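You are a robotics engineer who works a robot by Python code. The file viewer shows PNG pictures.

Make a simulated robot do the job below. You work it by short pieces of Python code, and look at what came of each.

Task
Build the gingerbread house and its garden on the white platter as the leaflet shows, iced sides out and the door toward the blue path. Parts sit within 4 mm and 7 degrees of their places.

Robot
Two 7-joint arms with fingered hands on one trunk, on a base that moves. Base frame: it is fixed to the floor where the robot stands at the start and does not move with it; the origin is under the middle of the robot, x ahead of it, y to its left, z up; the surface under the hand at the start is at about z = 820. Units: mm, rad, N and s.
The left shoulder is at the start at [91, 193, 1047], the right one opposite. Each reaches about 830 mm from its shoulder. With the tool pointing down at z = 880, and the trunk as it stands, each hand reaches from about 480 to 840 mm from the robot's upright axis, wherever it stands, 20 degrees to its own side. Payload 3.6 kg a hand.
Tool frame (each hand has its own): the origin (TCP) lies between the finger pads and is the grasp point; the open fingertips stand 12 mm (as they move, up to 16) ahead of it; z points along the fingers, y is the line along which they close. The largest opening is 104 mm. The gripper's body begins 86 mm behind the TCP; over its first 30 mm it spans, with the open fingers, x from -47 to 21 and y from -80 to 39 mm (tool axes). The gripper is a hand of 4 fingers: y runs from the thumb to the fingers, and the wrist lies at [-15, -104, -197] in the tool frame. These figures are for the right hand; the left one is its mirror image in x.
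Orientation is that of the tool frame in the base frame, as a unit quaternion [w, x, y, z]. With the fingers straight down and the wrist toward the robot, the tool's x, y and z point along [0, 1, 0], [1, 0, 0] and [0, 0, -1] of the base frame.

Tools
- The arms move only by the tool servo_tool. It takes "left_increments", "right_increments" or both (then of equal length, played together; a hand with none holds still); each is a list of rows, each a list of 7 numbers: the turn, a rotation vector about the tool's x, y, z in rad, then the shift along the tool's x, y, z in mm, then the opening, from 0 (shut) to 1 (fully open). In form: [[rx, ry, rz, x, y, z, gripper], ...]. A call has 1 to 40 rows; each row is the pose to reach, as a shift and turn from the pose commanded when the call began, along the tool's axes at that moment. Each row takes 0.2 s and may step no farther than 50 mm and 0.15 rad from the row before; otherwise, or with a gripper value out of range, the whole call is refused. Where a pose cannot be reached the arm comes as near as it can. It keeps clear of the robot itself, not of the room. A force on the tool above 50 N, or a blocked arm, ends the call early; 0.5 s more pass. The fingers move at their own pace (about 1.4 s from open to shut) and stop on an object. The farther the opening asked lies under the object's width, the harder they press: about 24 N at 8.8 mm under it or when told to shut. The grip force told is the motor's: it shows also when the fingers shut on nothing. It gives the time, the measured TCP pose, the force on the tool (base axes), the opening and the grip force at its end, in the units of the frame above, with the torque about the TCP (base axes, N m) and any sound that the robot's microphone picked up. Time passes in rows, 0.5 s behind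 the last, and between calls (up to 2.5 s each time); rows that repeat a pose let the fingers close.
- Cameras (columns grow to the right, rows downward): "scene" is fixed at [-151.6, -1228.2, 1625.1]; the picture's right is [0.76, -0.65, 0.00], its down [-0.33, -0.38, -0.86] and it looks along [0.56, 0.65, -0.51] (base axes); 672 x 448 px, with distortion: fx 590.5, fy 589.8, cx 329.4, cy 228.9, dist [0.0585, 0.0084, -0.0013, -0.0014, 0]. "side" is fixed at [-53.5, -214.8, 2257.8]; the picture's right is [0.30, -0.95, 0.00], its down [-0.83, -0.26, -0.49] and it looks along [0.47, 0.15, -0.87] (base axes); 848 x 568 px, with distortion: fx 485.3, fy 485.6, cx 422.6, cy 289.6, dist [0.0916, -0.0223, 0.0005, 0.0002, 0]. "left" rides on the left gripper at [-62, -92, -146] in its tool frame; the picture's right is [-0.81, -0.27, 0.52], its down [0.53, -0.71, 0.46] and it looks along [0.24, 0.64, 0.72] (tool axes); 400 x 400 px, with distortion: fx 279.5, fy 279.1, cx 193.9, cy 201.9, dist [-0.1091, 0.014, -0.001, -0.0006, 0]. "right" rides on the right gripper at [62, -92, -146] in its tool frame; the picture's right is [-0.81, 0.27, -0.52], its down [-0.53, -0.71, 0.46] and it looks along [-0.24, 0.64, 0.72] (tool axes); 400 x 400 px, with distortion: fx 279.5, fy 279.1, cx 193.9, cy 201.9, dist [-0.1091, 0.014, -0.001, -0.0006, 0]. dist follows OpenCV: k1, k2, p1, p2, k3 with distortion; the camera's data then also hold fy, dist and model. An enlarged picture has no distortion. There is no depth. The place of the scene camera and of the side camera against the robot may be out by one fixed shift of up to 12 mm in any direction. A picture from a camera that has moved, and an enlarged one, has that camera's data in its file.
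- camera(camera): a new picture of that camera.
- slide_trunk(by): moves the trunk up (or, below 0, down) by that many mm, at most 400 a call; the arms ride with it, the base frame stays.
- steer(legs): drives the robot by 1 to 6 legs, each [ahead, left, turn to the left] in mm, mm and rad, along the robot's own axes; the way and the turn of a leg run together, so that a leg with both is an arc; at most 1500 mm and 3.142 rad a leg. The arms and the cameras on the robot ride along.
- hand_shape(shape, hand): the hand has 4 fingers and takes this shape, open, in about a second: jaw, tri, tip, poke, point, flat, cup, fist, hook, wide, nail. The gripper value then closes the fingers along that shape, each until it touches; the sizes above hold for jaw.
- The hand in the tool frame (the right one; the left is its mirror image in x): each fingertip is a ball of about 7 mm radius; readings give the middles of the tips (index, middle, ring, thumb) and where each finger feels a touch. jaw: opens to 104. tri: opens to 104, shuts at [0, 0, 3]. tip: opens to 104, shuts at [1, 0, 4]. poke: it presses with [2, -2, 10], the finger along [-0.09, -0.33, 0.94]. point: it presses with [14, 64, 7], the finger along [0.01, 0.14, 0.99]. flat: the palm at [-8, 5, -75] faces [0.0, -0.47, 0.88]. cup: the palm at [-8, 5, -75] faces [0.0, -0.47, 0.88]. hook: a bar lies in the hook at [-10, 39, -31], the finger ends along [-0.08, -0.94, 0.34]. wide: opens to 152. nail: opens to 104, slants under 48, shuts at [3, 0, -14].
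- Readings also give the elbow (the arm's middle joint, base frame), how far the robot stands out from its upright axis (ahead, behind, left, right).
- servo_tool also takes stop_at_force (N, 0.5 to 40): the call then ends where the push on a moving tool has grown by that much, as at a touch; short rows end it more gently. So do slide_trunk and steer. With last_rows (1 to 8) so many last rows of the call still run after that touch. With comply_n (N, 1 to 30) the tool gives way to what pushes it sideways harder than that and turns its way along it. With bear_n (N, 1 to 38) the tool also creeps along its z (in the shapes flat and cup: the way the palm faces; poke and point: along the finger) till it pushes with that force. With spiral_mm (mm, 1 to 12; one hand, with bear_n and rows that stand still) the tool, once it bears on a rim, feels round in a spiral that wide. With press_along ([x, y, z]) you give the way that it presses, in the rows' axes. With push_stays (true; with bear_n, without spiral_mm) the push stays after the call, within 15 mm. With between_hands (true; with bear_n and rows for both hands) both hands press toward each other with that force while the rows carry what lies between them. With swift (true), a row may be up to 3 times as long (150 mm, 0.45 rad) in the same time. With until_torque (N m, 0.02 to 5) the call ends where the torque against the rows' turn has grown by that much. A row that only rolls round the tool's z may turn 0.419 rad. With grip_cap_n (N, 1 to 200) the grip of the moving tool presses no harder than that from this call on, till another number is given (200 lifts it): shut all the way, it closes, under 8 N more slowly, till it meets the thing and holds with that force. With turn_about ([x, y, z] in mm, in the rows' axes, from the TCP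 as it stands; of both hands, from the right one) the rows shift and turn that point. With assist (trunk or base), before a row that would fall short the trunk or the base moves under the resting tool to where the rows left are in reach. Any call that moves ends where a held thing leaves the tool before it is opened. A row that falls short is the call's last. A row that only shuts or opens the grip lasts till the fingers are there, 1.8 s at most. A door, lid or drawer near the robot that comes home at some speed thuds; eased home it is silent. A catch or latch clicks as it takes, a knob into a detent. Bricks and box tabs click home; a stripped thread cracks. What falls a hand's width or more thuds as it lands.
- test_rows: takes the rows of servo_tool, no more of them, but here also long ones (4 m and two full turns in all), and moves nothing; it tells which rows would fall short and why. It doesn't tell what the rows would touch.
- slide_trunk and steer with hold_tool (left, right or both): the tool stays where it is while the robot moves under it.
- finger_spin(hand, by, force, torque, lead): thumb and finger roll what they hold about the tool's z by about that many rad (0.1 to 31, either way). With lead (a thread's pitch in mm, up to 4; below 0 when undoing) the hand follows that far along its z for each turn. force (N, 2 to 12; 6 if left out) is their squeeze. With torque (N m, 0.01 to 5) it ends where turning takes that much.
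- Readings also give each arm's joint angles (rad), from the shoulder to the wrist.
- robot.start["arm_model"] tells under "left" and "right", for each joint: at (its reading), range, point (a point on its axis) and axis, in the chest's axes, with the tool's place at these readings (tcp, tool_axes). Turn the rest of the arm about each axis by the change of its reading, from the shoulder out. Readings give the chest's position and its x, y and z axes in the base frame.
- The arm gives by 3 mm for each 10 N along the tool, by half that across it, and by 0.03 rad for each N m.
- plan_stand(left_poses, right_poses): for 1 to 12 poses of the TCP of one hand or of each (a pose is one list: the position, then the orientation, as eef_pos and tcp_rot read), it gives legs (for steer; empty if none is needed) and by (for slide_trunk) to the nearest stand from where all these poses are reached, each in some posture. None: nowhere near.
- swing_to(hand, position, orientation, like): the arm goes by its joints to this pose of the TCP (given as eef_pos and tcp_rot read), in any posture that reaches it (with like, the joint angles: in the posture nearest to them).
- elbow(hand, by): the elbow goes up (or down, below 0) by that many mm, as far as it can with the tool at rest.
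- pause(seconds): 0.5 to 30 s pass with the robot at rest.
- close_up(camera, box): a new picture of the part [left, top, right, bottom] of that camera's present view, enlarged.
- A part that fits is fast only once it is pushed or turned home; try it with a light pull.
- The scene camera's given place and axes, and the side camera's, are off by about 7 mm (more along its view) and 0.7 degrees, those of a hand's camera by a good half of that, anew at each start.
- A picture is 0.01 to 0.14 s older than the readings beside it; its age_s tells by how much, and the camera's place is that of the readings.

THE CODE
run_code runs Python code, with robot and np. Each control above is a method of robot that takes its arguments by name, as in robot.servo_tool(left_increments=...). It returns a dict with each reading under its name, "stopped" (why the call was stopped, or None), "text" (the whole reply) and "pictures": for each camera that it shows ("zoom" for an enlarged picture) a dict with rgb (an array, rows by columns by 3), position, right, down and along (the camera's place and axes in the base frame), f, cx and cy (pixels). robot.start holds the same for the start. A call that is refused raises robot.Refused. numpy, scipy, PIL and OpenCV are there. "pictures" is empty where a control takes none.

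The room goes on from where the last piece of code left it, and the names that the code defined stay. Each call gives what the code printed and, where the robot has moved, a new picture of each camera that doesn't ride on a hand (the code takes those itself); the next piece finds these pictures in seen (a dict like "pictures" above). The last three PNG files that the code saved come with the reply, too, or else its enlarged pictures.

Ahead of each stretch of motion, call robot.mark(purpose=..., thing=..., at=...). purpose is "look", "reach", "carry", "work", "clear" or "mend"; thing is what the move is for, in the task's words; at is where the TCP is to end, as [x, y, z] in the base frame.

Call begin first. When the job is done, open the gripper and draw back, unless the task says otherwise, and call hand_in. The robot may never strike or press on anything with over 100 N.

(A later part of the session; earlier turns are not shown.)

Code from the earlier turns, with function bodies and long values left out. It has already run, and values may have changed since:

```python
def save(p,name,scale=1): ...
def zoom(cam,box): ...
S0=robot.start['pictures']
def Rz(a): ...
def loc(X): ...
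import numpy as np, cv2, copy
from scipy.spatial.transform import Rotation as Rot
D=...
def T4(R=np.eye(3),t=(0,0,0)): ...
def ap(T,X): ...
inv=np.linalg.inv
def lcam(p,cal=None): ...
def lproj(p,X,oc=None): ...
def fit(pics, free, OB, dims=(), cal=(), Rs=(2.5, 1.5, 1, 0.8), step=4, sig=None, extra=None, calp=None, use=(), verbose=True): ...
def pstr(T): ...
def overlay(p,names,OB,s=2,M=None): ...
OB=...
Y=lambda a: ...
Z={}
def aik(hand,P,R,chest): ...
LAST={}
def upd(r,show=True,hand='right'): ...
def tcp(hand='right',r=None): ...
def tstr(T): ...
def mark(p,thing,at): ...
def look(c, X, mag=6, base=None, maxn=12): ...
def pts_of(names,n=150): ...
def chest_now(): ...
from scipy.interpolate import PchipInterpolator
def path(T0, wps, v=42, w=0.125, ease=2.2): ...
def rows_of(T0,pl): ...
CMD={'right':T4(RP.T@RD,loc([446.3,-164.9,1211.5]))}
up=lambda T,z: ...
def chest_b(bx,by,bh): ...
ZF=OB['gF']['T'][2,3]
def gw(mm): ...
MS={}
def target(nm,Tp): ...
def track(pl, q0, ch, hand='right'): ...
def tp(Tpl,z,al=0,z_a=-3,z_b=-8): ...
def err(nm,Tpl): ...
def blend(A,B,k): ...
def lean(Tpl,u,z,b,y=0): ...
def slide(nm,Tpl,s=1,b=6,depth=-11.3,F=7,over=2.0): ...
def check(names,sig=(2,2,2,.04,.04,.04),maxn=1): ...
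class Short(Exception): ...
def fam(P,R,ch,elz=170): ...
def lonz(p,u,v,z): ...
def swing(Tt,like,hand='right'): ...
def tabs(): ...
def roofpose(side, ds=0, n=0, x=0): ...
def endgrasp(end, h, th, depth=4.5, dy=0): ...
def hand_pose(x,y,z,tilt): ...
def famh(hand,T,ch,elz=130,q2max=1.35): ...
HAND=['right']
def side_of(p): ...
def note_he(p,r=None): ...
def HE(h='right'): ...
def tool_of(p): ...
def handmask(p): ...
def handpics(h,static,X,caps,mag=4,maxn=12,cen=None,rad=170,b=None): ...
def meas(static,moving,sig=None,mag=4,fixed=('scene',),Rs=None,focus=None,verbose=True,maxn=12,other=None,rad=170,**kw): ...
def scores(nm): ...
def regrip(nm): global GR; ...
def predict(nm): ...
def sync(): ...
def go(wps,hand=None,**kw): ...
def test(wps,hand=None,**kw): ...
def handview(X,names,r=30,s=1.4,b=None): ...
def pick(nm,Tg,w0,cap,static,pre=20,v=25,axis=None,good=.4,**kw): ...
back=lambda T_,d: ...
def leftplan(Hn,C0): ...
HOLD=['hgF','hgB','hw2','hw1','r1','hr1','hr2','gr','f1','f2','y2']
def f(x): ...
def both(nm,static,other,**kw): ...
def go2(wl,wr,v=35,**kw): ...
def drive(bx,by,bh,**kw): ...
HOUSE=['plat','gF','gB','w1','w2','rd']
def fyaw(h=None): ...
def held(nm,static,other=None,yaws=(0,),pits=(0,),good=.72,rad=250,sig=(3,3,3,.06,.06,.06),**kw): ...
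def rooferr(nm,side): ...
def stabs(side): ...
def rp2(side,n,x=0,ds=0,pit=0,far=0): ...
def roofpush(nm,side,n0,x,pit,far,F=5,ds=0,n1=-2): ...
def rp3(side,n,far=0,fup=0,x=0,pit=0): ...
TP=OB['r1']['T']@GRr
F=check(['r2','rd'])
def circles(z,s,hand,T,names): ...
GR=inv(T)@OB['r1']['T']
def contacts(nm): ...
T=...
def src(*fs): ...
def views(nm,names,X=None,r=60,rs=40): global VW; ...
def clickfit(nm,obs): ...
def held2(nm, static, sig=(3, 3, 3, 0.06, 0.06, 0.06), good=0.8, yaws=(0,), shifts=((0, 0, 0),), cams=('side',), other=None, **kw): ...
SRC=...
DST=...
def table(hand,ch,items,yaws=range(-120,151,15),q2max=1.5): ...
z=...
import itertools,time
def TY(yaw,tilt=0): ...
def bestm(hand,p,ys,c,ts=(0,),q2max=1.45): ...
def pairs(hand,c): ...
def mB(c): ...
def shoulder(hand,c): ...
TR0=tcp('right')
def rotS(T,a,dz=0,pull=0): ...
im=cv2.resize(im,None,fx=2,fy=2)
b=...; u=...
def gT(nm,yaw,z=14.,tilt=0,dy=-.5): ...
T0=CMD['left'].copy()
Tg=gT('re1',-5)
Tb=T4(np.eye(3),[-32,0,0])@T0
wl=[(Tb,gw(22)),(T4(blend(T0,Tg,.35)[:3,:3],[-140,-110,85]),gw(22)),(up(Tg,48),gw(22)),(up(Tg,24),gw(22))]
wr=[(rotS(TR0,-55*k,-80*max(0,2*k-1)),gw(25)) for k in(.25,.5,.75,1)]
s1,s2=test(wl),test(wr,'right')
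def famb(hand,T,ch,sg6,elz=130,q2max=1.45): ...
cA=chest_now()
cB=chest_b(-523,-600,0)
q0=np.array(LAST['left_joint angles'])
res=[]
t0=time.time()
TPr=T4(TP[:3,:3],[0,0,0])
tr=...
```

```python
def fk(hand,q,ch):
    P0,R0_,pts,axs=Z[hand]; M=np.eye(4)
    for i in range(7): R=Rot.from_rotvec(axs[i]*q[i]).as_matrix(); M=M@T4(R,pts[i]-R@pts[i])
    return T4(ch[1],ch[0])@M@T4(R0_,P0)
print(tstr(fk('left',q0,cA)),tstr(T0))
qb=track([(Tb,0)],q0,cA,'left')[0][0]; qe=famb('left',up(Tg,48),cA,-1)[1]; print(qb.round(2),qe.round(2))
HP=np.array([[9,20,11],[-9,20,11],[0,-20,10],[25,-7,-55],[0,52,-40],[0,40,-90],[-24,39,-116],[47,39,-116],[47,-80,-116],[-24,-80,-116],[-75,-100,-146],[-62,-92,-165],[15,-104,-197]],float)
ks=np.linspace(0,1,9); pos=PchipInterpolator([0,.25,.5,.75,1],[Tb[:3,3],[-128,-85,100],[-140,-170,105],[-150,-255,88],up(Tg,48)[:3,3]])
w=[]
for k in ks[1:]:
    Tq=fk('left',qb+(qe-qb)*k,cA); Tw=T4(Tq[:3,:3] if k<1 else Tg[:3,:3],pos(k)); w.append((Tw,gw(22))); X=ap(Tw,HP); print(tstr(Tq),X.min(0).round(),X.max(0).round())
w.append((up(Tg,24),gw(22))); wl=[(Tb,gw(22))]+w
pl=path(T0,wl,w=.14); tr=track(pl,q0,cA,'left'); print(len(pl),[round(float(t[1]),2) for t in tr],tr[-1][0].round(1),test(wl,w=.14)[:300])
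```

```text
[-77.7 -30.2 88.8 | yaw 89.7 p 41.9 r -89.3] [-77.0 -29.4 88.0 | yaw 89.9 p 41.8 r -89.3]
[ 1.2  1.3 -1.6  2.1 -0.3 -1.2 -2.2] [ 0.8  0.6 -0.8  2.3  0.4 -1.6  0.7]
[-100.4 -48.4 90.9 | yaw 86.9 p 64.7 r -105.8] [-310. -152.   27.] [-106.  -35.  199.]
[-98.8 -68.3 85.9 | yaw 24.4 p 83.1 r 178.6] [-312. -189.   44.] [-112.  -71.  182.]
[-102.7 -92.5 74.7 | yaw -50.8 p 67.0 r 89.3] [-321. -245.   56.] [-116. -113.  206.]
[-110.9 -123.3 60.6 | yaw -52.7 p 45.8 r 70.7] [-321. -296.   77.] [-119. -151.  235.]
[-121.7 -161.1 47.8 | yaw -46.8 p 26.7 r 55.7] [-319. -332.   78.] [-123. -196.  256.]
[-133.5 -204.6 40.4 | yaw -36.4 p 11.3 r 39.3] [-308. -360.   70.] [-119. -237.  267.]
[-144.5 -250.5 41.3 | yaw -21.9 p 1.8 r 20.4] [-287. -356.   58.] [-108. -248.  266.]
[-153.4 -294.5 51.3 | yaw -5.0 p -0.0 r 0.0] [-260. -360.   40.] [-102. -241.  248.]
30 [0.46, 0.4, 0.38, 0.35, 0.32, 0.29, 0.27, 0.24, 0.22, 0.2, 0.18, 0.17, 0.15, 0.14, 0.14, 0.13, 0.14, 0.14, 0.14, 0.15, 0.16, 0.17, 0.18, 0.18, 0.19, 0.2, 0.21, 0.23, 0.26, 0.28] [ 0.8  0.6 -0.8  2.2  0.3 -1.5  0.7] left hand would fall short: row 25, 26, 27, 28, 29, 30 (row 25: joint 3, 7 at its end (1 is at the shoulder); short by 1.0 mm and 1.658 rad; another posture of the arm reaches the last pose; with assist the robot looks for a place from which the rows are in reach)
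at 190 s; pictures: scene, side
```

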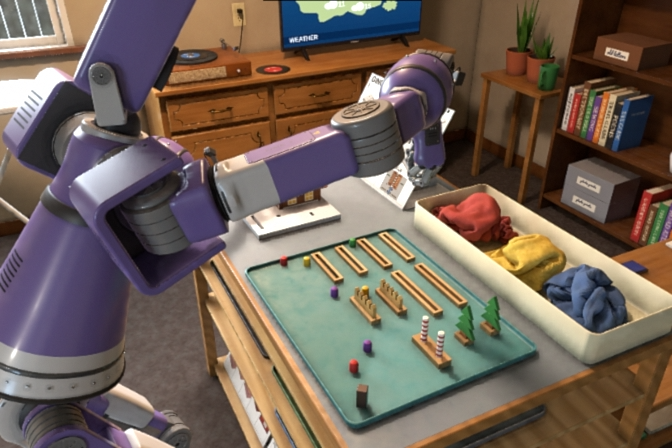

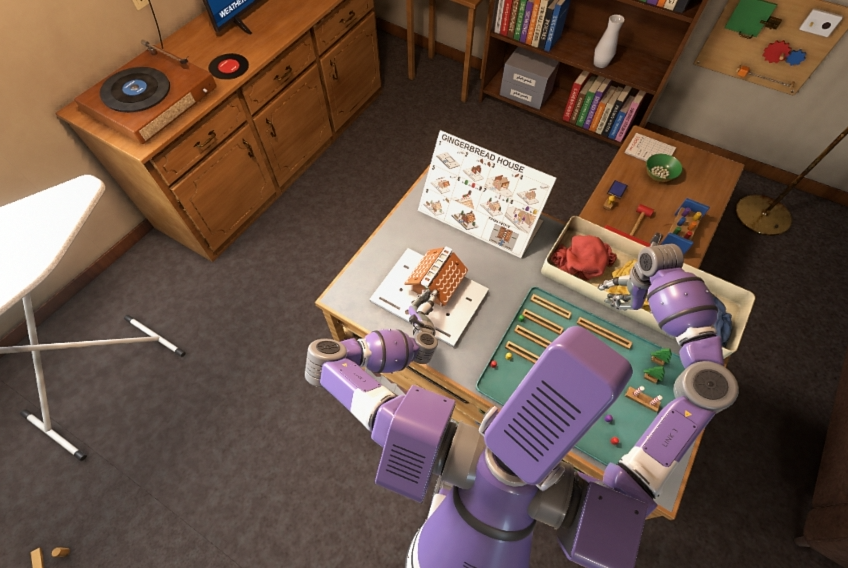

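```python
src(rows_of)
_rows_of=rows_of
def rows_of(T0,pl):
    R=_rows_of(T0,pl); prev=np.zeros(3)
    for r in R:
        v=np.array(r[:3]); a=np.linalg.norm(v)
        if a>2:
            v2=v/a*(a-2*np.pi)
            if np.linalg.norm(v2-prev)<np.linalg.norm(v-prev): v=v2; r[:3]=[float(x) for x in v]
        prev=v
    return R
pos=PchipInterpolator([0,.125,.25,.5,.75,1],[Tb[:3,3],[-113,-55,112],[-116,-88,122],[-125,-172,115],[-143,-255,90],up(Tg,48)[:3,3]])
w=[]
for k in ks[1:]:
    Tq=fk('left',qb+(qe-qb)*k,cA); Tw=T4(Tq[:3,:3] if k<1 else Tg[:3,:3],pos(k)); w.append((Tw,gw(22))); X=ap(Tw,HP); print(X.min(0).round(),X.max(0).round())
w.append((up(Tg,24),gw(22))); wl=[(Tb,gw(22))]+w
pl=path(T0,wl,w=.135); tr=track(pl,q0,cA,'left'); print(len(pl),[round(float(t[1]),2) for t in tr],tr[-1][0].round(1),test(wl,w=.135)[:300])
R=np.array(rows_of(T0,pl)); print(np.linalg.norm(np.diff(R[:,:3],axis=0),axis=1).round(3))
```

```text
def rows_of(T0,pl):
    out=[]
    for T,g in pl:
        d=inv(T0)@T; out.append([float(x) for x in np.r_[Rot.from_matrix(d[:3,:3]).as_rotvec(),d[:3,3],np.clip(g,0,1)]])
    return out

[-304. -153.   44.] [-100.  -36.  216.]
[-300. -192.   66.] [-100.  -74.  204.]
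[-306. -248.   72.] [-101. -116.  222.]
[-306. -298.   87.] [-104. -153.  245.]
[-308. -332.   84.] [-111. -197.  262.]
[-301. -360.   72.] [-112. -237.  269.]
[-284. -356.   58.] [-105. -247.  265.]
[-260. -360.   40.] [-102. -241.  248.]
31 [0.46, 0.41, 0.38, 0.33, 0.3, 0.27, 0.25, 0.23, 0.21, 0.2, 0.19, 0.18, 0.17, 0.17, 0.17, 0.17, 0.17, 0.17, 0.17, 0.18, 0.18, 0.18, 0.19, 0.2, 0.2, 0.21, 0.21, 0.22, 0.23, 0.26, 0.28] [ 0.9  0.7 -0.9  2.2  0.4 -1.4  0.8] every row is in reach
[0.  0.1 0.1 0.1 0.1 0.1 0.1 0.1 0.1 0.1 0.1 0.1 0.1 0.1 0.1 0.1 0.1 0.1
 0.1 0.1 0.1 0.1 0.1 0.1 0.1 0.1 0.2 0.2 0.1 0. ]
at 190 s; pictures: scene, side
```

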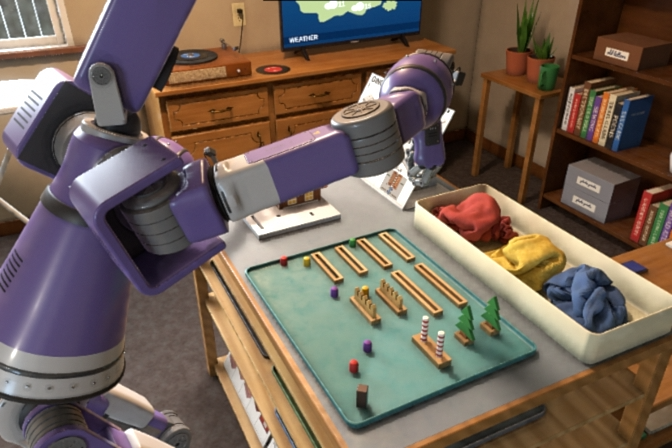

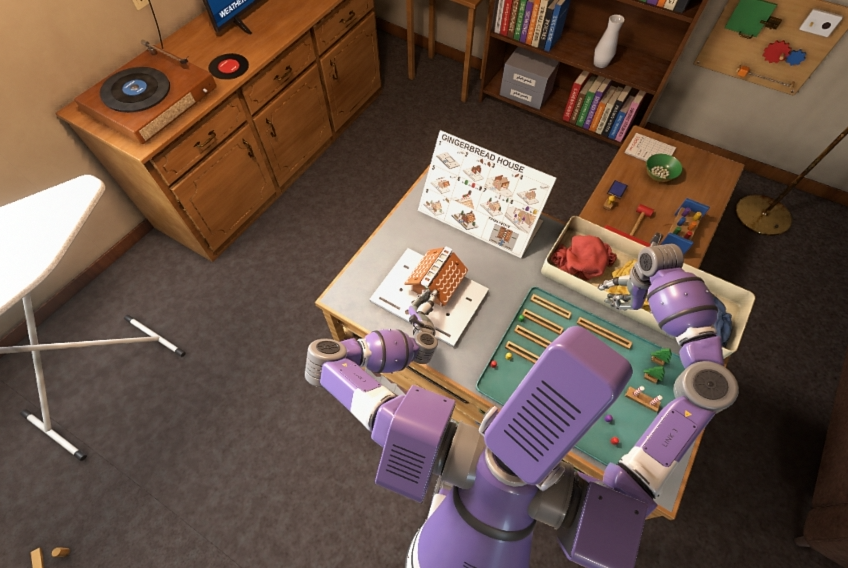

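```python
def go2(wl,wr,v=38,w=.12,**kw):
    pl=path(CMD['left'],wl,v,w); pr=path(CMD['right'],wr,v,w); n=max(len(pl),len(pr)); pl+=[pl[-1]]*(n-len(pl)); pr+=[pr[-1]]*(n-len(pr))
    r=robot.servo_tool(left_increments=rows_of(CMD['left'],pl),right_increments=rows_of(CMD['right'],pr),**kw); upd(r,True,'left'); CMD['left']=pl[-1][0]; CMD['right']=pr[-1][0]
    if r['stopped'] or 'short by' in r['text']: raise Short(r['text'][-900:])
    return r
mark('clear','right roof panel',Tb[:3,3]); go([(T0,gw(22))]); print(LAST['left_fingertips'])
go([(Tb,gw(22))],v=16)
mark('reach','red gumdrop',Tg[:3,3]); go2(wl[1:],wr)
print(np.round(LAST['left_joint angles'],2))
F=check(['r1']); rooferr('r1',-1); save(np.hstack([cv2.resize(overlay(p,HOUSE+['r1','r2'],OB,1),(840,560)) for p in F]),'a.png')
```

```text
t=191.5  [-77.4 -27.9 87.5 | yaw 89.8 p 41.6 r -89.3] F [0.3 0.7 0. ] M [-0.02, 0.01, 0.03] w 23.6 gf 0.1
[[-9.6, 18.8, 3.0], [9.1, 18.2, 4.1], [24.6, -6.1, -56.7], [0.1, -19.1, 2.7]]
t=192.6  [-108.6 -26.9 84.8 | yaw 89.8 p 41.6 r -89.3] F [ 0.5 -0.3  0.2] M [-0.03, 0.0, 0.01] w 23.5 gf 0.1
t=199.6  [-157.4 -293.9 27.8 | yaw -5.1 p 0.1 r -0.1] F [-0.7 -0.1  0.3] M [0.05, 0.0, 0.02] w 23.5 gf 0.1
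[ 0.6  0.3 -0.5  2.2  0.2 -1.6  0.3]
r1 [-0.9 -74.9 43.9 | yaw 90.0 p 45.4 r 0.1] sd [0.09, 0.12, 0.1, 0.18, 0.07, 0.08] {'scene': '404/407 0.10', 'side': '271/286 0.12'}
  holes (n, x, up-slope): front [0.0, -0.8, 0.1] back [0.1, -0.8, -0.2] ypr -0.0 0.4 0.1
at 200 s; pictures: scene, side, a.png
```

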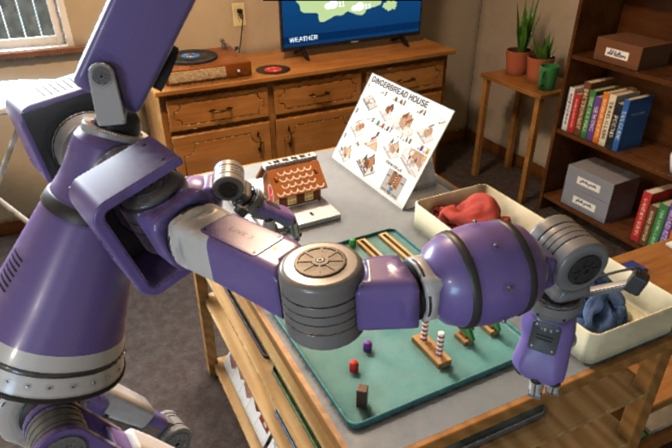

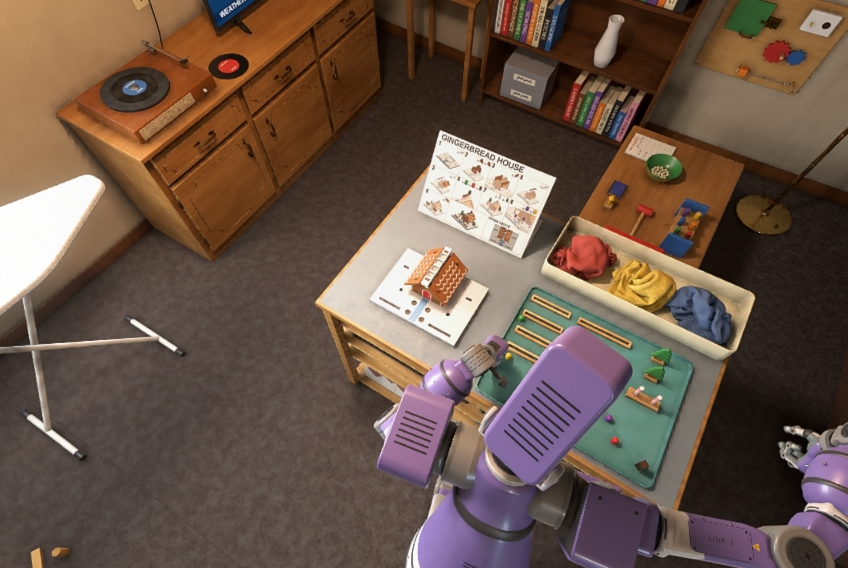

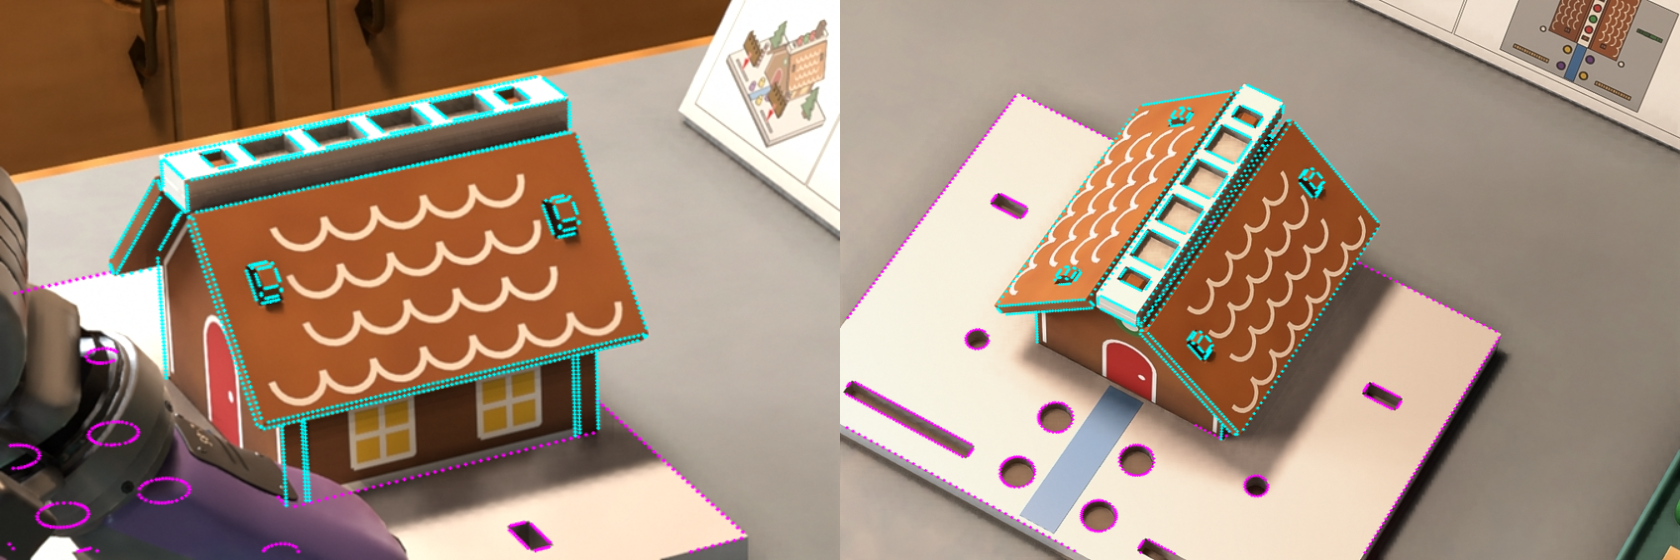

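```python
HOUSE2=HOUSE+['r1','r2']; print(HOUSE2,HOLD)
T=meas(HOLD+['y1','gr','re1','p1'],[],fixed=(),focus=OB['re1']['T'][:3,3],rad=250); print(tstr(tcp('left')))
im=overlay(MS['b'],MS['names'],OB,1.6); b=MS['b']; u=np.clip(lproj(b,ap(OB['re1']['T'],[0,0,20]))[0],45,355); z=zoom('left',[int(u[0]-45),int(u[1]-45),int(u[0]+45),int(u[1]+45)]); z['cam']=b['cam']
save(np.hstack([im,circles(z,1.6,'left',T,['re1'])]),'a.png')
z=zoom('side',[700,280,848,520]); save(z,'b.png')
```

```text
['plat', 'gF', 'gB', 'w1', 'w2', 'rd', 'r1', 'r2'] ['hgF', 'hgB', 'hw2', 'hw1', 'r1', 'hr1', 'hr2', 'gr', 'f1', 'f2', 'y2']
Traceback (most recent call last):
  File "code126", line 2, in <module>
    T=meas(HOLD+['y1','gr','re1','p1'],[],fixed=(),focus=OB['re1']['T'][:3,3],rad=250); print(tstr(tcp('left')))
  File "code79", line 25, in meas
    h=HAND[0]; o_='left' if h=='right' else 'right'; b=shot(h); b2=shot(o_); note_he(b); note_he(b2); caps=handmask(b)+handmask(b2)
                                                       ~~~~^^^
  File "code21", line 4, in shot
    p=cam(c); p['cam']=c; return p
TypeError: 'str' object is not callable
at 200 s; pictures: none, as the robot has not moved
```

```python
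def cam(c): return robot.camera(camera=c)['pictures'][c]
import types,dis
def globs(co):
    s={i.argval for i in dis.get_instructions(co) if i.opname=='LOAD_GLOBAL'}
    for k in co.co_consts:
        if isinstance(k,types.CodeType): s|=globs(k)
    return s
G=globals(); use={}
for n_,f_ in list(G.items()):
    if isinstance(f_,types.FunctionType) and f_.__globals__ is G:
        for g_ in globs(f_.__code__):
            if g_ in G and not isinstance(G[g_],(types.FunctionType,types.ModuleType,type)) or g_ in('fk','table','pairs','pos','res','views','gT','TY'): use.setdefault(g_,[]).append(n_)
print({k:v[:4] for k,v in use.items()})
TRAY=['hgF','hgB','hw2','hw1','hr1','hr2','hf1','hf2','ht1','ht2','hc']
LEFT=['re1','gr','re2','ch','c1','c2','t1','t2','y1','y2','p1','p2','f1','f2']
T=meas(TRAY+LEFT,[],fixed=(),focus=OB['re1']['T'][:3,3],rad=250); print(tstr(tcp('left')))
def hv(nm,X=None,r=45,names=None):
    b=MS['b']; X=ap(OB[nm]['T'],[0,0,15]) if X is None else X; u=np.clip(lproj(b,X)[0],r,400-r); z=zoom(side_of(b),[int(u[0]-r),int(u[1]-r),int(u[0]+r),int(u[1]+r)]); z['cam']=b['cam']
    return circles(z,1.6,HAND[0],MS['T'],names or MS['names'])
save(np.hstack([overlay(MS['b'],MS['names'],OB,1.6),hv('re1')]),'a.png')
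save(zoom('side',[700,280,848,520]),'b.png')
```

```text
{'robot': ['zoom', 'cam', 'mark', 'drive'], 'OBS': ['add'], 'CAL': ['corr', 'fit', 'tag', 'stopprior'], 'HC': ['loc', 'W', 'chest_at', 'lcam'], 'psi': ['loc', 'base_now'], 'Z': ['fk', 'aik', 'shoulder'], 'fk': ['ik'], 'AM': ['ik', 'ikbest', 'aik'], 'rng': ['ikbest', 'samples', 'look', 'pts_of'], 'RP': ['W', 'lcam', 'upd', 'tcp'], 'CH0': ['chest_at'], 'MC': ['mesh'], 'D': ['mesh', 'fit', 'tabs', 'roofpose'], 'inv': ['samples', 'fit', 'note_he', 'tool_of'], 'cams': ['calp'], 'AX': ['calp'], 'RD': ['Y', 'tstr', 'grasp_T'], 'SW': ['aik'], 'AXS': ['aik'], 'TAB': ['top'], 'LOG': ['upd'], 'LAST': ['upd', 'tcp', 'chest_now', 'base_now'], 'SZ': ['look'], 'OB': ['pts_of', 'show', 'score', 'multistart'], 'NSTOP': ['tag'], 'CMD': ['drive', 'meas', 'regrip', 'predict'], 'HAND': ['drive', 'test', 'go', 'meas'], 'HEs': ['note_he', 'HE'], 'HEL': ['note_he', 'HE'], 'STOPS': ['solve_world'], 'S0': ['meas', 'peek', 'check', 'views'], 'MS': ['meas', 'show', 'multistart', 'regrip'], 'GR': ['target', 'regrip', 'predict', 'settle'], 'THING': ['seat'], 'q_': ['roofpose', 'stabs'], 'GL': ['leftplan'], 'VW': ['views', 'clickfit'], 'TY': ['bestm', 'gT'], 'DST': ['pairs', 'mB'], 'ANY': ['pairs'], 'SRC': ['pairs', 'mB'], 'Sh': ['rotS'], 'ZF': ['gT']}
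tool [-157.1 -294.5 27.5 | yaw -5.1 p 0.2 r -0.2] camoff [-1.5 -0.9  0.3] [-0.08, -0.15, 0.03]
[-157.4 -293.9 27.8 | yaw -5.1 p 0.1 r -0.1]
at 200 s; pictures: a.png, b.png
```

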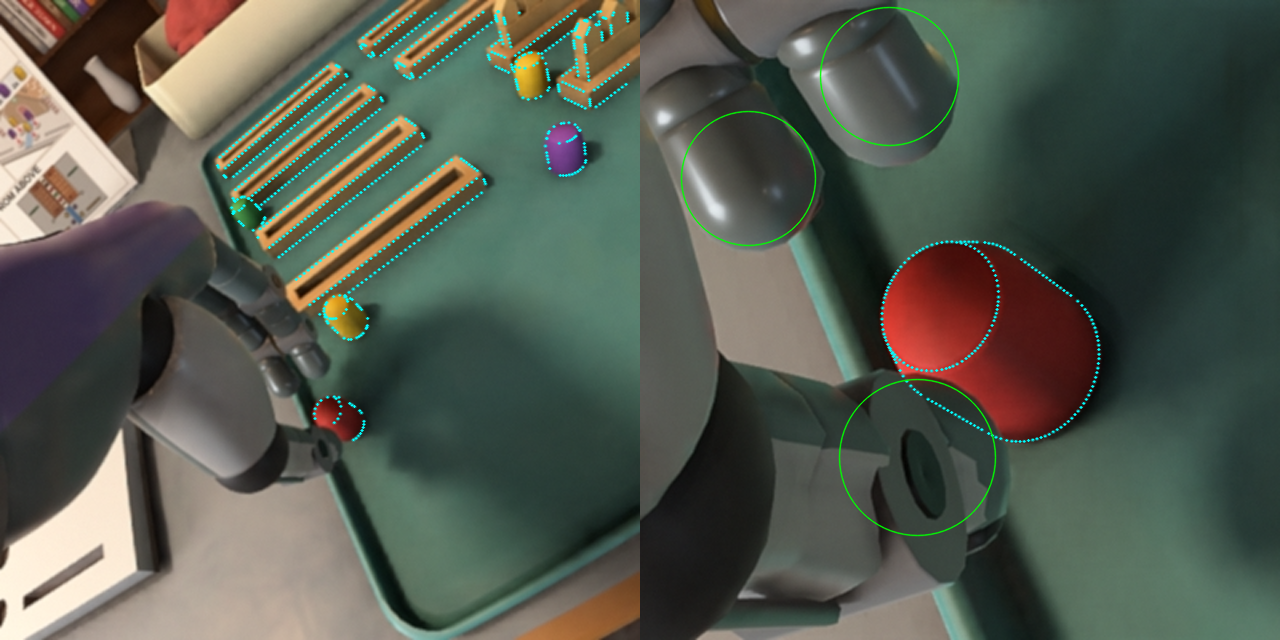

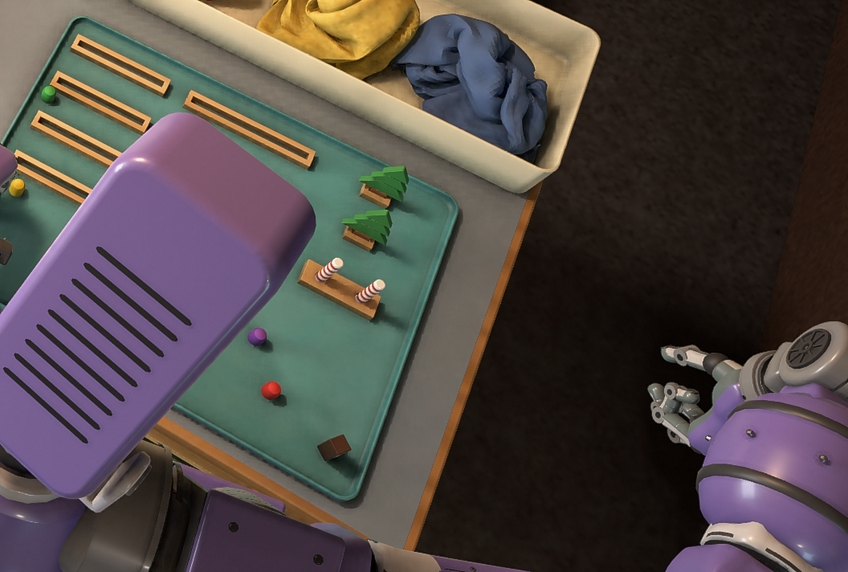

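```python
def ray_at(p,uv,z):
    o,A=lcam(p); d=A@np.array([(uv[0]-p['cx'])/p['f'],(uv[1]-p['cy'])/p['f'],1]); return o+d*(z-o[2])/d[2]
zz=zoom('side',[700,280,848,520]); zz['cam']='side'; print('dark thing foot',[ray_at(zz,uv,-835).round() for uv in((845,10),(765,330))])
def grab(nm,Tg,w0,cap,static,pre=12,sig=(1.5,1.5,.3,.02,.02,1e-4)):
    go([(up(Tg,pre),gw(w0)),(Tg,gw(w0))],v=10,show=False)
    go([(Tg,0)],grip_cap_n=cap); h=HAND[0]; print('  tips',LAST[h+'_fingertips'],LAST.get(h+'_touch'))
    T=meas([s for s in static if s!=nm],[nm],fixed=(),rad=250,verbose=False); P0=OB[nm]['T'].copy()
    fit(MS['H'],{nm:list(sig)},OB,Rs=(3,2,1.2,.8),verbose=False,step=4); regrip(nm)
    print(nm,pstr(OB[nm]['T']),scores(nm),'moved',(OB[nm]['T']-P0)[:3,3].round(1),'tool',tstr(T),'in tool',pstr(GR)); contacts(nm)
    print('  tips in part',ap(inv(GR),np.array(LAST[h+'_fingertips'])[[0,1,3]]).round(1).tolist())
    save(np.hstack([overlay(MS['b'],MS['names'],OB,1.6),hv(nm,r=35)]),'a.png')
grab('re1',gT('re1',-5),22,12,TRAY+LEFT)
```

```text
dark thing foot [array([ 1553., -1634.,  -835.]), array([  728., -1611.,  -835.])]
t=202.2  [-152.9 -294.8 2.3 | yaw -5.3 p 0.1 r -0.1] F [ 1.7 -2.4  0.8] M [-0.01, -0.02, -0.04] w 11.7 gf 11.7
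  tips [[-8.5, 12.4, 4.0], [8.9, 10.3, 4.8], [25.5, -6.8, -57.8], [0.3, -11.7, 2.7]] [[-7.5, 7.7, 3.6], [8.8, 7.9, 5.6], None, [-0.9, -6.7, 1.8]]
re1 [-151.2 -294.8 -14.4 | yaw -0.0 p 0.7 r 0.9] {'h': 0.69} moved [ 1.8 -0.3  0.1] tool [-152.4 -294.3 2.0 | yaw -5.2 p 0.1 r -0.1] in tool [-0.4 1.3 16.4 | yaw 84.8 p -0.5 r -179.0]
  touch in part [[5.6, -7.5, 12.9], [7.3, 8.7, 10.7], [-8.1, 0.5, 14.5]]
  tips in part [[10.2, -8.9, 12.6], [9.7, 8.6, 11.5], [-13.0, 2.1, 13.5]]
at 202 s; pictures: scene, side, a.png
```

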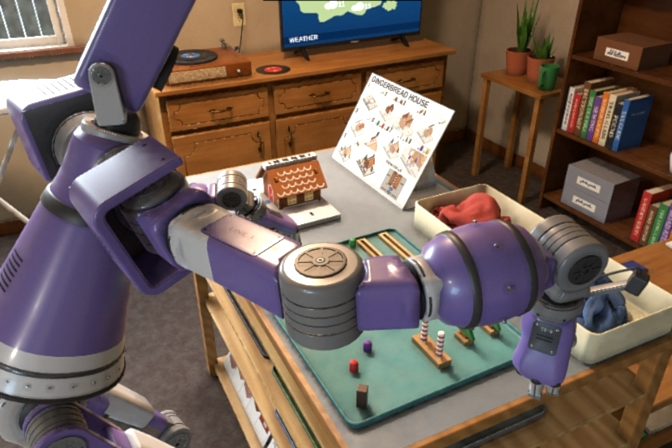

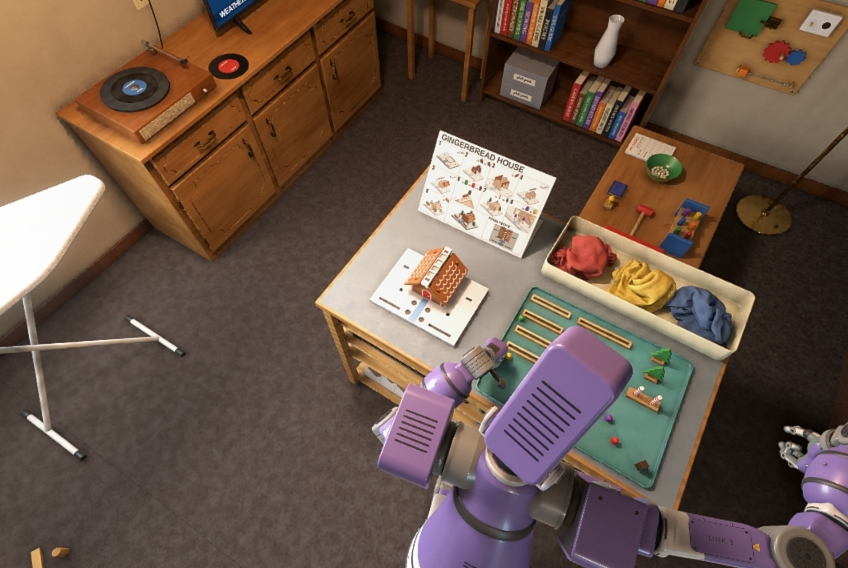

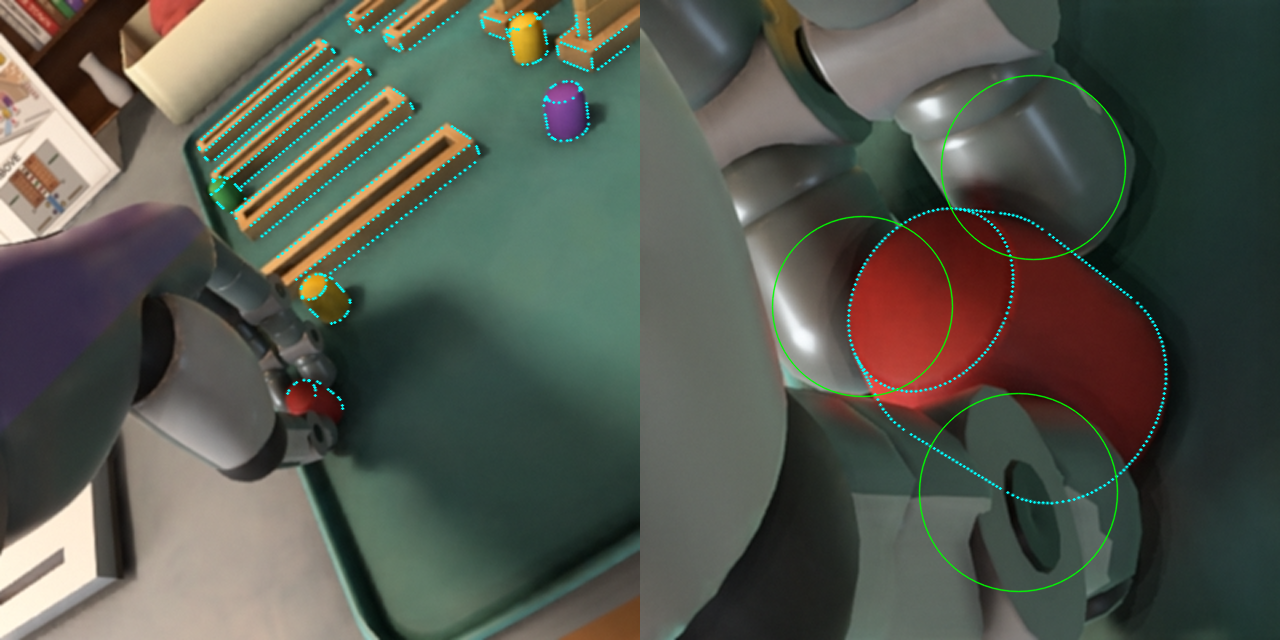

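```python
F=check(['rd','gF','gB','r2','w2']); 
def pocket(i): 
    p=ap(OB['rd']['T'],[0,-(i-1.5)*D['d_s'],D['d_h']]); return p
print([pocket(i).round(1).tolist() for i in range(4)])
def setyaw(nm,tool_yaw,part_yaw):
    global GR
    Tt=T4(Rz(np.radians(part_yaw)),[0,0,0])@inv(GR); cur=np.degrees(np.arctan2(Tt[1,1],Tt[0,1])); d=T4(Rz(np.radians(cur-tool_yaw)),[0,0,0]); GR=GR@d; OB[nm]['T']=OB[nm]['T']@d
def route(wl,hand='left',**kw):
    pl=path(CMD[hand],wl,**kw); tr=track(pl,LAST[hand+'_joint angles'],chest_now(),hand); s=test(wl,hand,**kw)
    print(len(pl),'rows, margin %.2f'%min(t[1] for t in tr),'q2 %.2f..%.2f'%(min(t[0][1] for t in tr),max(t[0][1] for t in tr)),'elbow z %.0f'%min(t[2][2] for t in tr),tr[-1][0].round(1),s[:200]); assert s.startswith('every'); return pl
def rmeas(nm,static,ref=None,sig=(1.2,1.2,1.,.04,.04,1e-4),cams=('side',),r=45):
    predict(nm); T=meas([s for s in static if s!=nm],[nm],fixed=cams,rad=200,verbose=False); P0=T@GR; OB[nm]['T']=P0.copy()
    fit(MS['H']+MS['F'],{nm:list(sig)},OB,Rs=(2.5,1.5,1,.8),verbose=False,step=4); d=inv(P0)@OB[nm]['T']
    print(nm,pstr(OB[nm]['T']),scores(nm),'slip',pstr(d),'tool',tstr(T)); regrip(nm)
    X=OB[nm]['T'][:3,3]; u=lproj(S0['side'],X)[0]; z=zoom('side',[int(u[0]-24),int(u[1]-24),int(u[0]+24),int(u[1]+24)]); z['cam']='side'; o=overlay(z,MS['names'],OB,640/z['rgb'].shape[0]); n=o.shape[1]
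    save(np.hstack([hv(nm,X,r=r),o[:,max(0,n//2-320):n//2+320]]),'a.png')
Tpl=T4(Rz(np.radians(45)),pocket(0)); setyaw('re1',55,45); Th=target('re1',lean(Tpl,-.8,7,5)); T0=CMD['left']; print(tstr(Th))
wl=[(up(T0,25),0),(T4(blend(T0,Th,.35)[:3,:3],[-130,-215,105]),0),(T4(blend(T0,Th,.85)[:3,:3],[-62,-55,162]),0),(up(Th,12),0),(Th,0)]
pl=route(wl); mark('carry','red gumdrop',target('re1',tp(Tpl,-4.5))[:3,3]); go(None,pl=pl)
rmeas('re1',HOUSE2,cams=('side','scene')); print(err('re1',Tpl))
```

```text
rd [-0.4 0.9 102.4 | yaw 90.2 p -0.5 r 0.0] sd [0.08, 0.08, 0.08, 0.28, 0.08, 0.09] {'scene': '431/511 0.19', 'side': '383/420 0.07'}
gF [-60.1 0.3 -11.5 | yaw -0.3 p 0.5 r -0.1] sd [0.16, 0.2, 0.35, 0.28, 0.26, 0.13] {'scene': '100/133 0.14', 'side': '70/76 0.15'}
gB [59.9 0.2 -11.8 | yaw -180.0 p -0.3 r 0.3] sd [0.41, 0.4, 0.65, 0.73, 0.38, 0.59] {'scene': '84/86 0.19', 'side': '51/60 0.16'}
r2 [-0.6 75.7 43.8 | yaw -90.0 p 45.1 r -0.0] sd [0.11, 0.16, 0.27, 0.14, 0.14, 0.11] {'scene': '70/72 0.17', 'side': '194/206 0.04'}
w2 [0.0 -57.1 -11.9 | yaw 90.3 p 0.7 r 0.3] sd [0.82, 1.82, 2.0, 2.1, 1.26, 0.44] {'scene': '45/46 0.07'}
[[-39.3, 0.6, 116.0], [-13.3, 0.7, 116.0], [12.6, 0.8, 116.0], [38.6, 0.9, 116.0]]
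[-40.2 0.2 139.4 | yaw 55.0 p 4.3 r -0.1]
11 rows, margin 0.05 q2 0.31..0.69 elbow z 80 [ 1.3  0.7 -0.5  1.5  0.4 -1.8  1. ] every row is in reach
t=204.8  [-41.4 1.0 141.1 | yaw 55.0 p 4.3 r -0.3] F [ 0.2 -0.1  0.3] M [0.0, 0.0, 0.02] w 10.9 gf 8.2
re1 [-40.5 -0.5 125.6 | yaw 45.0 p 5.5 r -1.1] {'h': 0.8, 'sc': 0.68, 'si': 0.0} slip [-0.9 -0.5 0.1 | yaw -0.1 p 0.6 r -1.0] tool [-40.6 0.7 141.9 | yaw 55.1 p 4.3 r -0.2]
(array([-1.6,  0.1,  9.6]), np.float64(-0.03362945664036912), np.float64(5.539882753169422), np.float64(-1.0947047673130144))
at 205 s; pictures: scene, side, a.png
```

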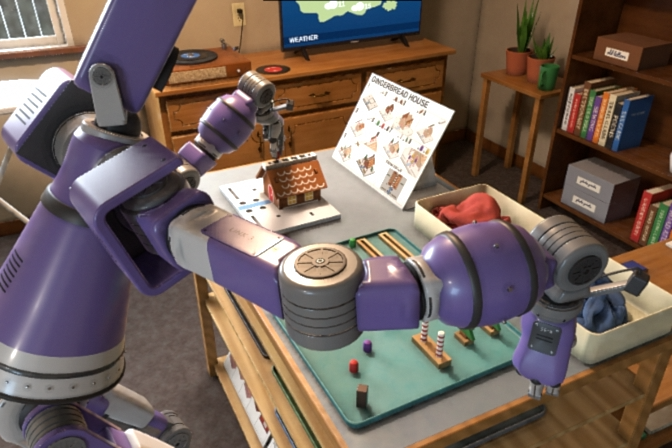

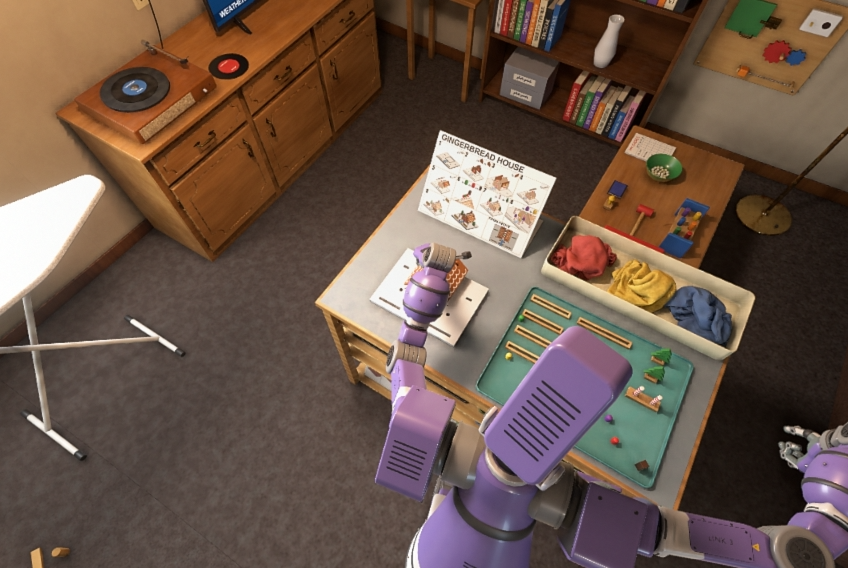

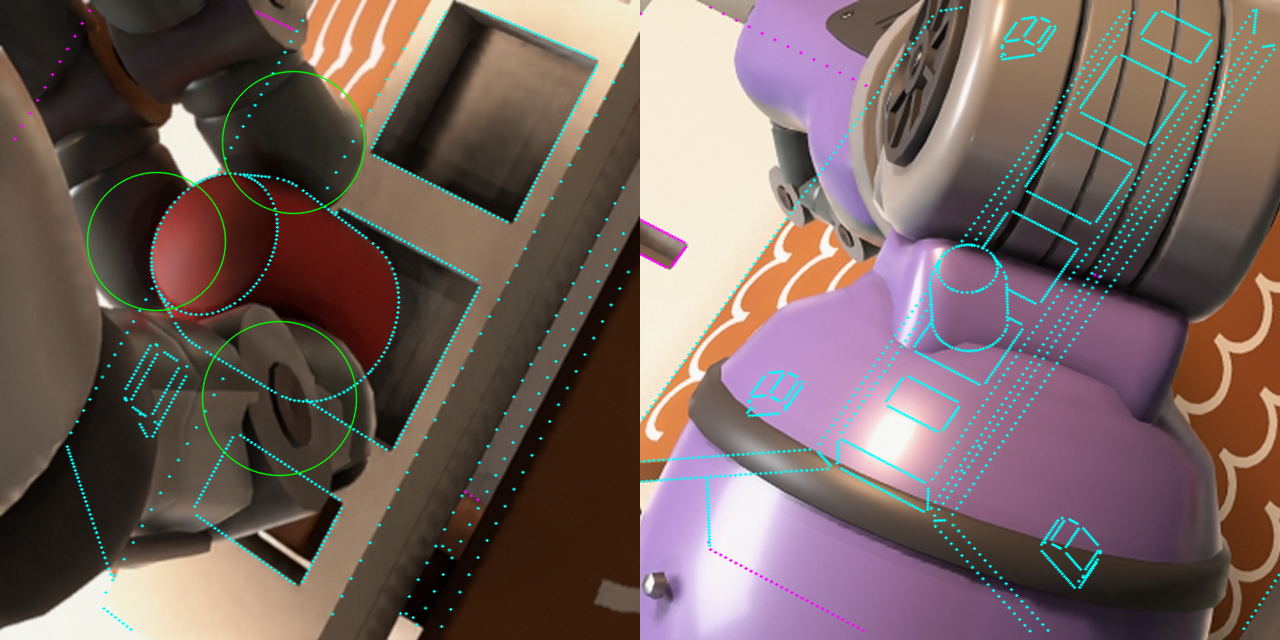

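```python
print('elbow',loc(LAST['left_elbow']).round())
def dip(nm,Tpl,z0,depth,b=5,F=3,u0=-.9,step=1.3):
    pl=[]
    for z in list(np.arange(z0,2.4,-2.4))+list(np.arange(2,depth,-step))+[depth]:
        pl.append((target(nm,lean(Tpl,np.interp(z,[-3.5,-1.8,0.3],[0,.25,u0]),z,np.interp(z,[-4.2,-.8],[0,b]))),0))
    r=go(None,pl=pl,stop_at_force=F); sync(); return r
dip('re1',Tpl,7,-4.6)
rmeas('re1',HOUSE2,cams=('scene',)); print(err('re1',Tpl))
```

```text
elbow [-341. -101.  178.]
t=207.1  [-41.9 0.6 128.1 | yaw 55.0 p -1.6 r -0.0] F [ 0.9 -0.8  2.6] M [-0.02, -0.01, 0.02] w 10.3 gf 10.6
re1 [-39.3 1.2 111.9 | yaw 45.0 p 0.4 r 2.2] {'h': 0.75, 'sc': 0.39} slip [-0.0 0.6 -0.2 | yaw 0.0 p 0.5 r 1.9] tool [-39.9 0.6 128.4 | yaw 55.1 p -1.5 r 0.1]
(array([ 0.5,  0.5, -4.1]), np.float64(0.026575476559163758), np.float64(0.40903928212716323), np.float64(2.209264831406215))
at 207 s; pictures: scene, side, a.png
```

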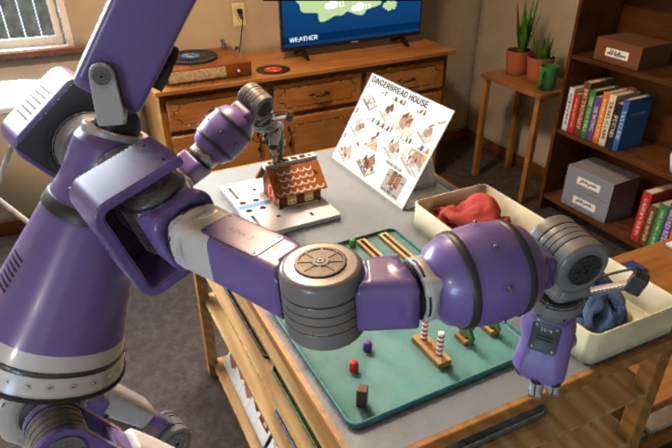

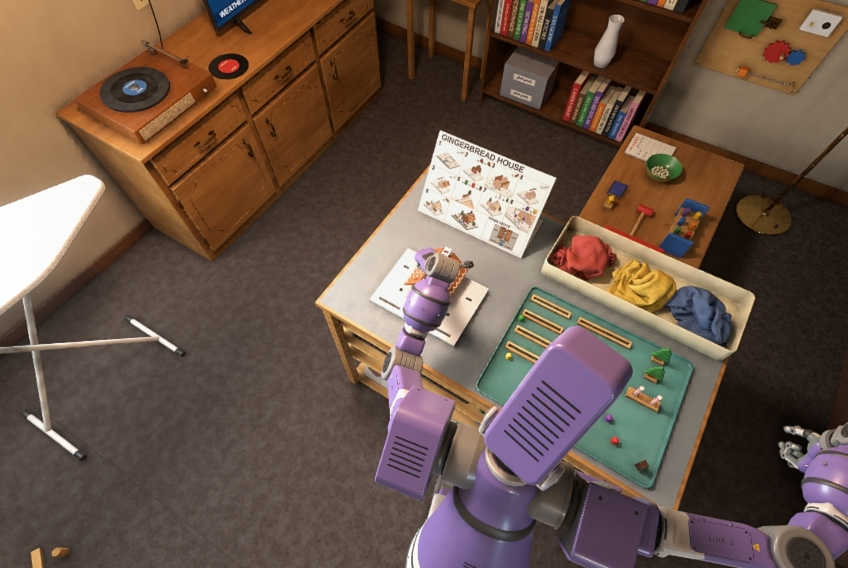

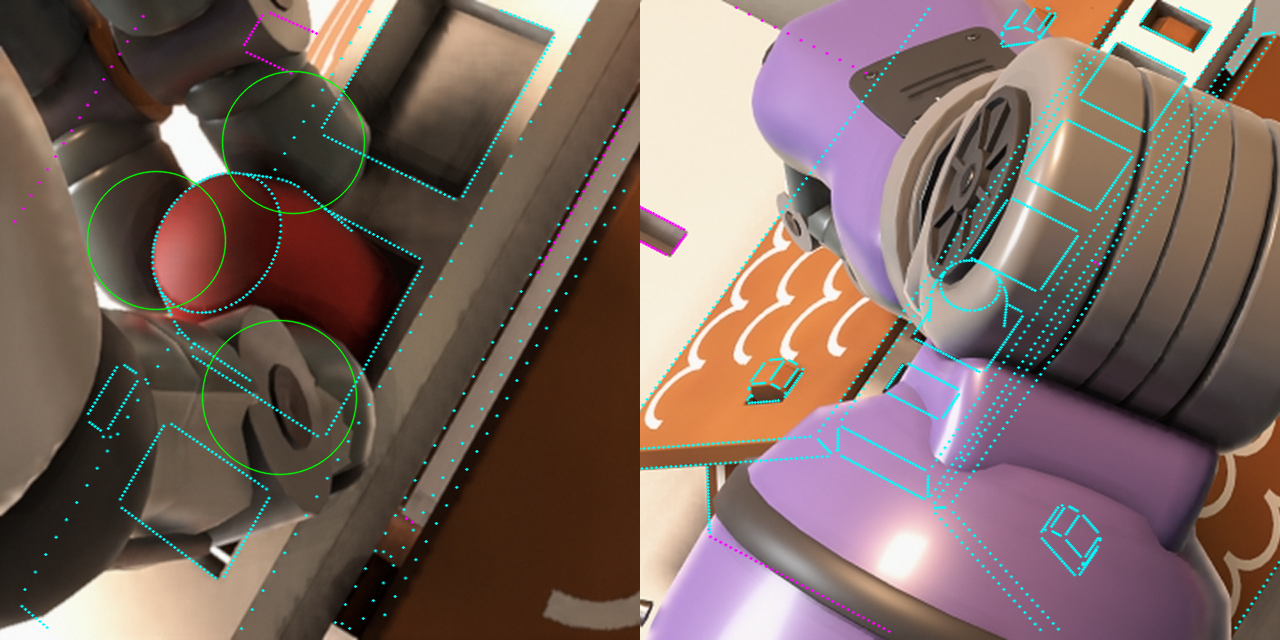

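```python
def letgo(thing,dz=40,w=22,v=18):
    T=CMD['left'].copy(); mark('clear',thing,up(T,dz)[:3,3]); go([(T,gw(w))],show=False); return go([(up(T,dz),gw(w))],v=v)
def seated(nm,Tpl,depth,cams=('scene','side'),sig=(1,1,3,.03,.03,1e-4),r=14):
    OB[nm]['T']=tp(Tpl,depth); X=pts_of([nm]); F=sum([look(c,X,base=S0[c],maxn=1) for c in cams],[])
    fit(F,{nm:list(sig)},OB,Rs=(2.5,1.5,.8),step=2); t,y,p,r_=err(nm,Tpl); print('  off',t.round(1),'tilt %.1f %.1f'%(p,r_)); ims=[]
    for f in F:
        u=lproj(f,ap(OB[nm]['T'],OB[nm]['c']))[0]; o=overlay(f,[n for n in BUILT+[nm]],OB,2); k=int(r*12); o=cv2.copyMakeBorder(o,k,k,k,k,0); ims.append(o[int(2*u[1]):int(2*u[1])+2*k,int(2*u[0]):int(2*u[0])+2*k])
    save(np.hstack(ims),'s.png')
BUILT=list(HOUSE2)
letgo('red gumdrop'); LEFT.remove('re1')
seated('re1',Tpl,-9.5); BUILT.append('re1')
mark('reach','green gumdrop',gT('gr',88)[:3,3]); drive(-523,-600,0); print(tstr(CMD['left']),loc(LAST['left_elbow']).round(),np.round(LAST['left_joint angles'],2))
```

```text
t=210.1  [-42.2 0.8 166.0 | yaw 55.1 p -1.5 r -0.1] F [-0.1  0.7 -0.6] M [0.01, 0.02, 0.01] w 20.1 gf 0.1
re1 [-39.0 0.5 106.6 | yaw 45.0 p 0.1 r 0.2] sd [0.42, 0.93, 0.58, 1.67, 1.52, 0.01] {'scene': '39/58 0.21'}
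  off [ 0.1 -0.3 -9.4] tilt 0.1 0.2
t=212.2  [63.3 -245.9 166.0 | yaw 45.1 p -1.4 r 0.1] F [ 0.5  1.3 -0.2] M [0.03, -0.02, -0.02] w 20.1 gf 0.0
base [-521.71, -599.648, 0.012]
[63.5 -246.1 165.6 | yaw 45.0 p -1.5 r -0.0] [-252. -284.  179.] [ 1.2  0.4 -0.1  1.6 -0.  -1.9  0.7]
at 212 s; pictures: scene, side, s.png
```

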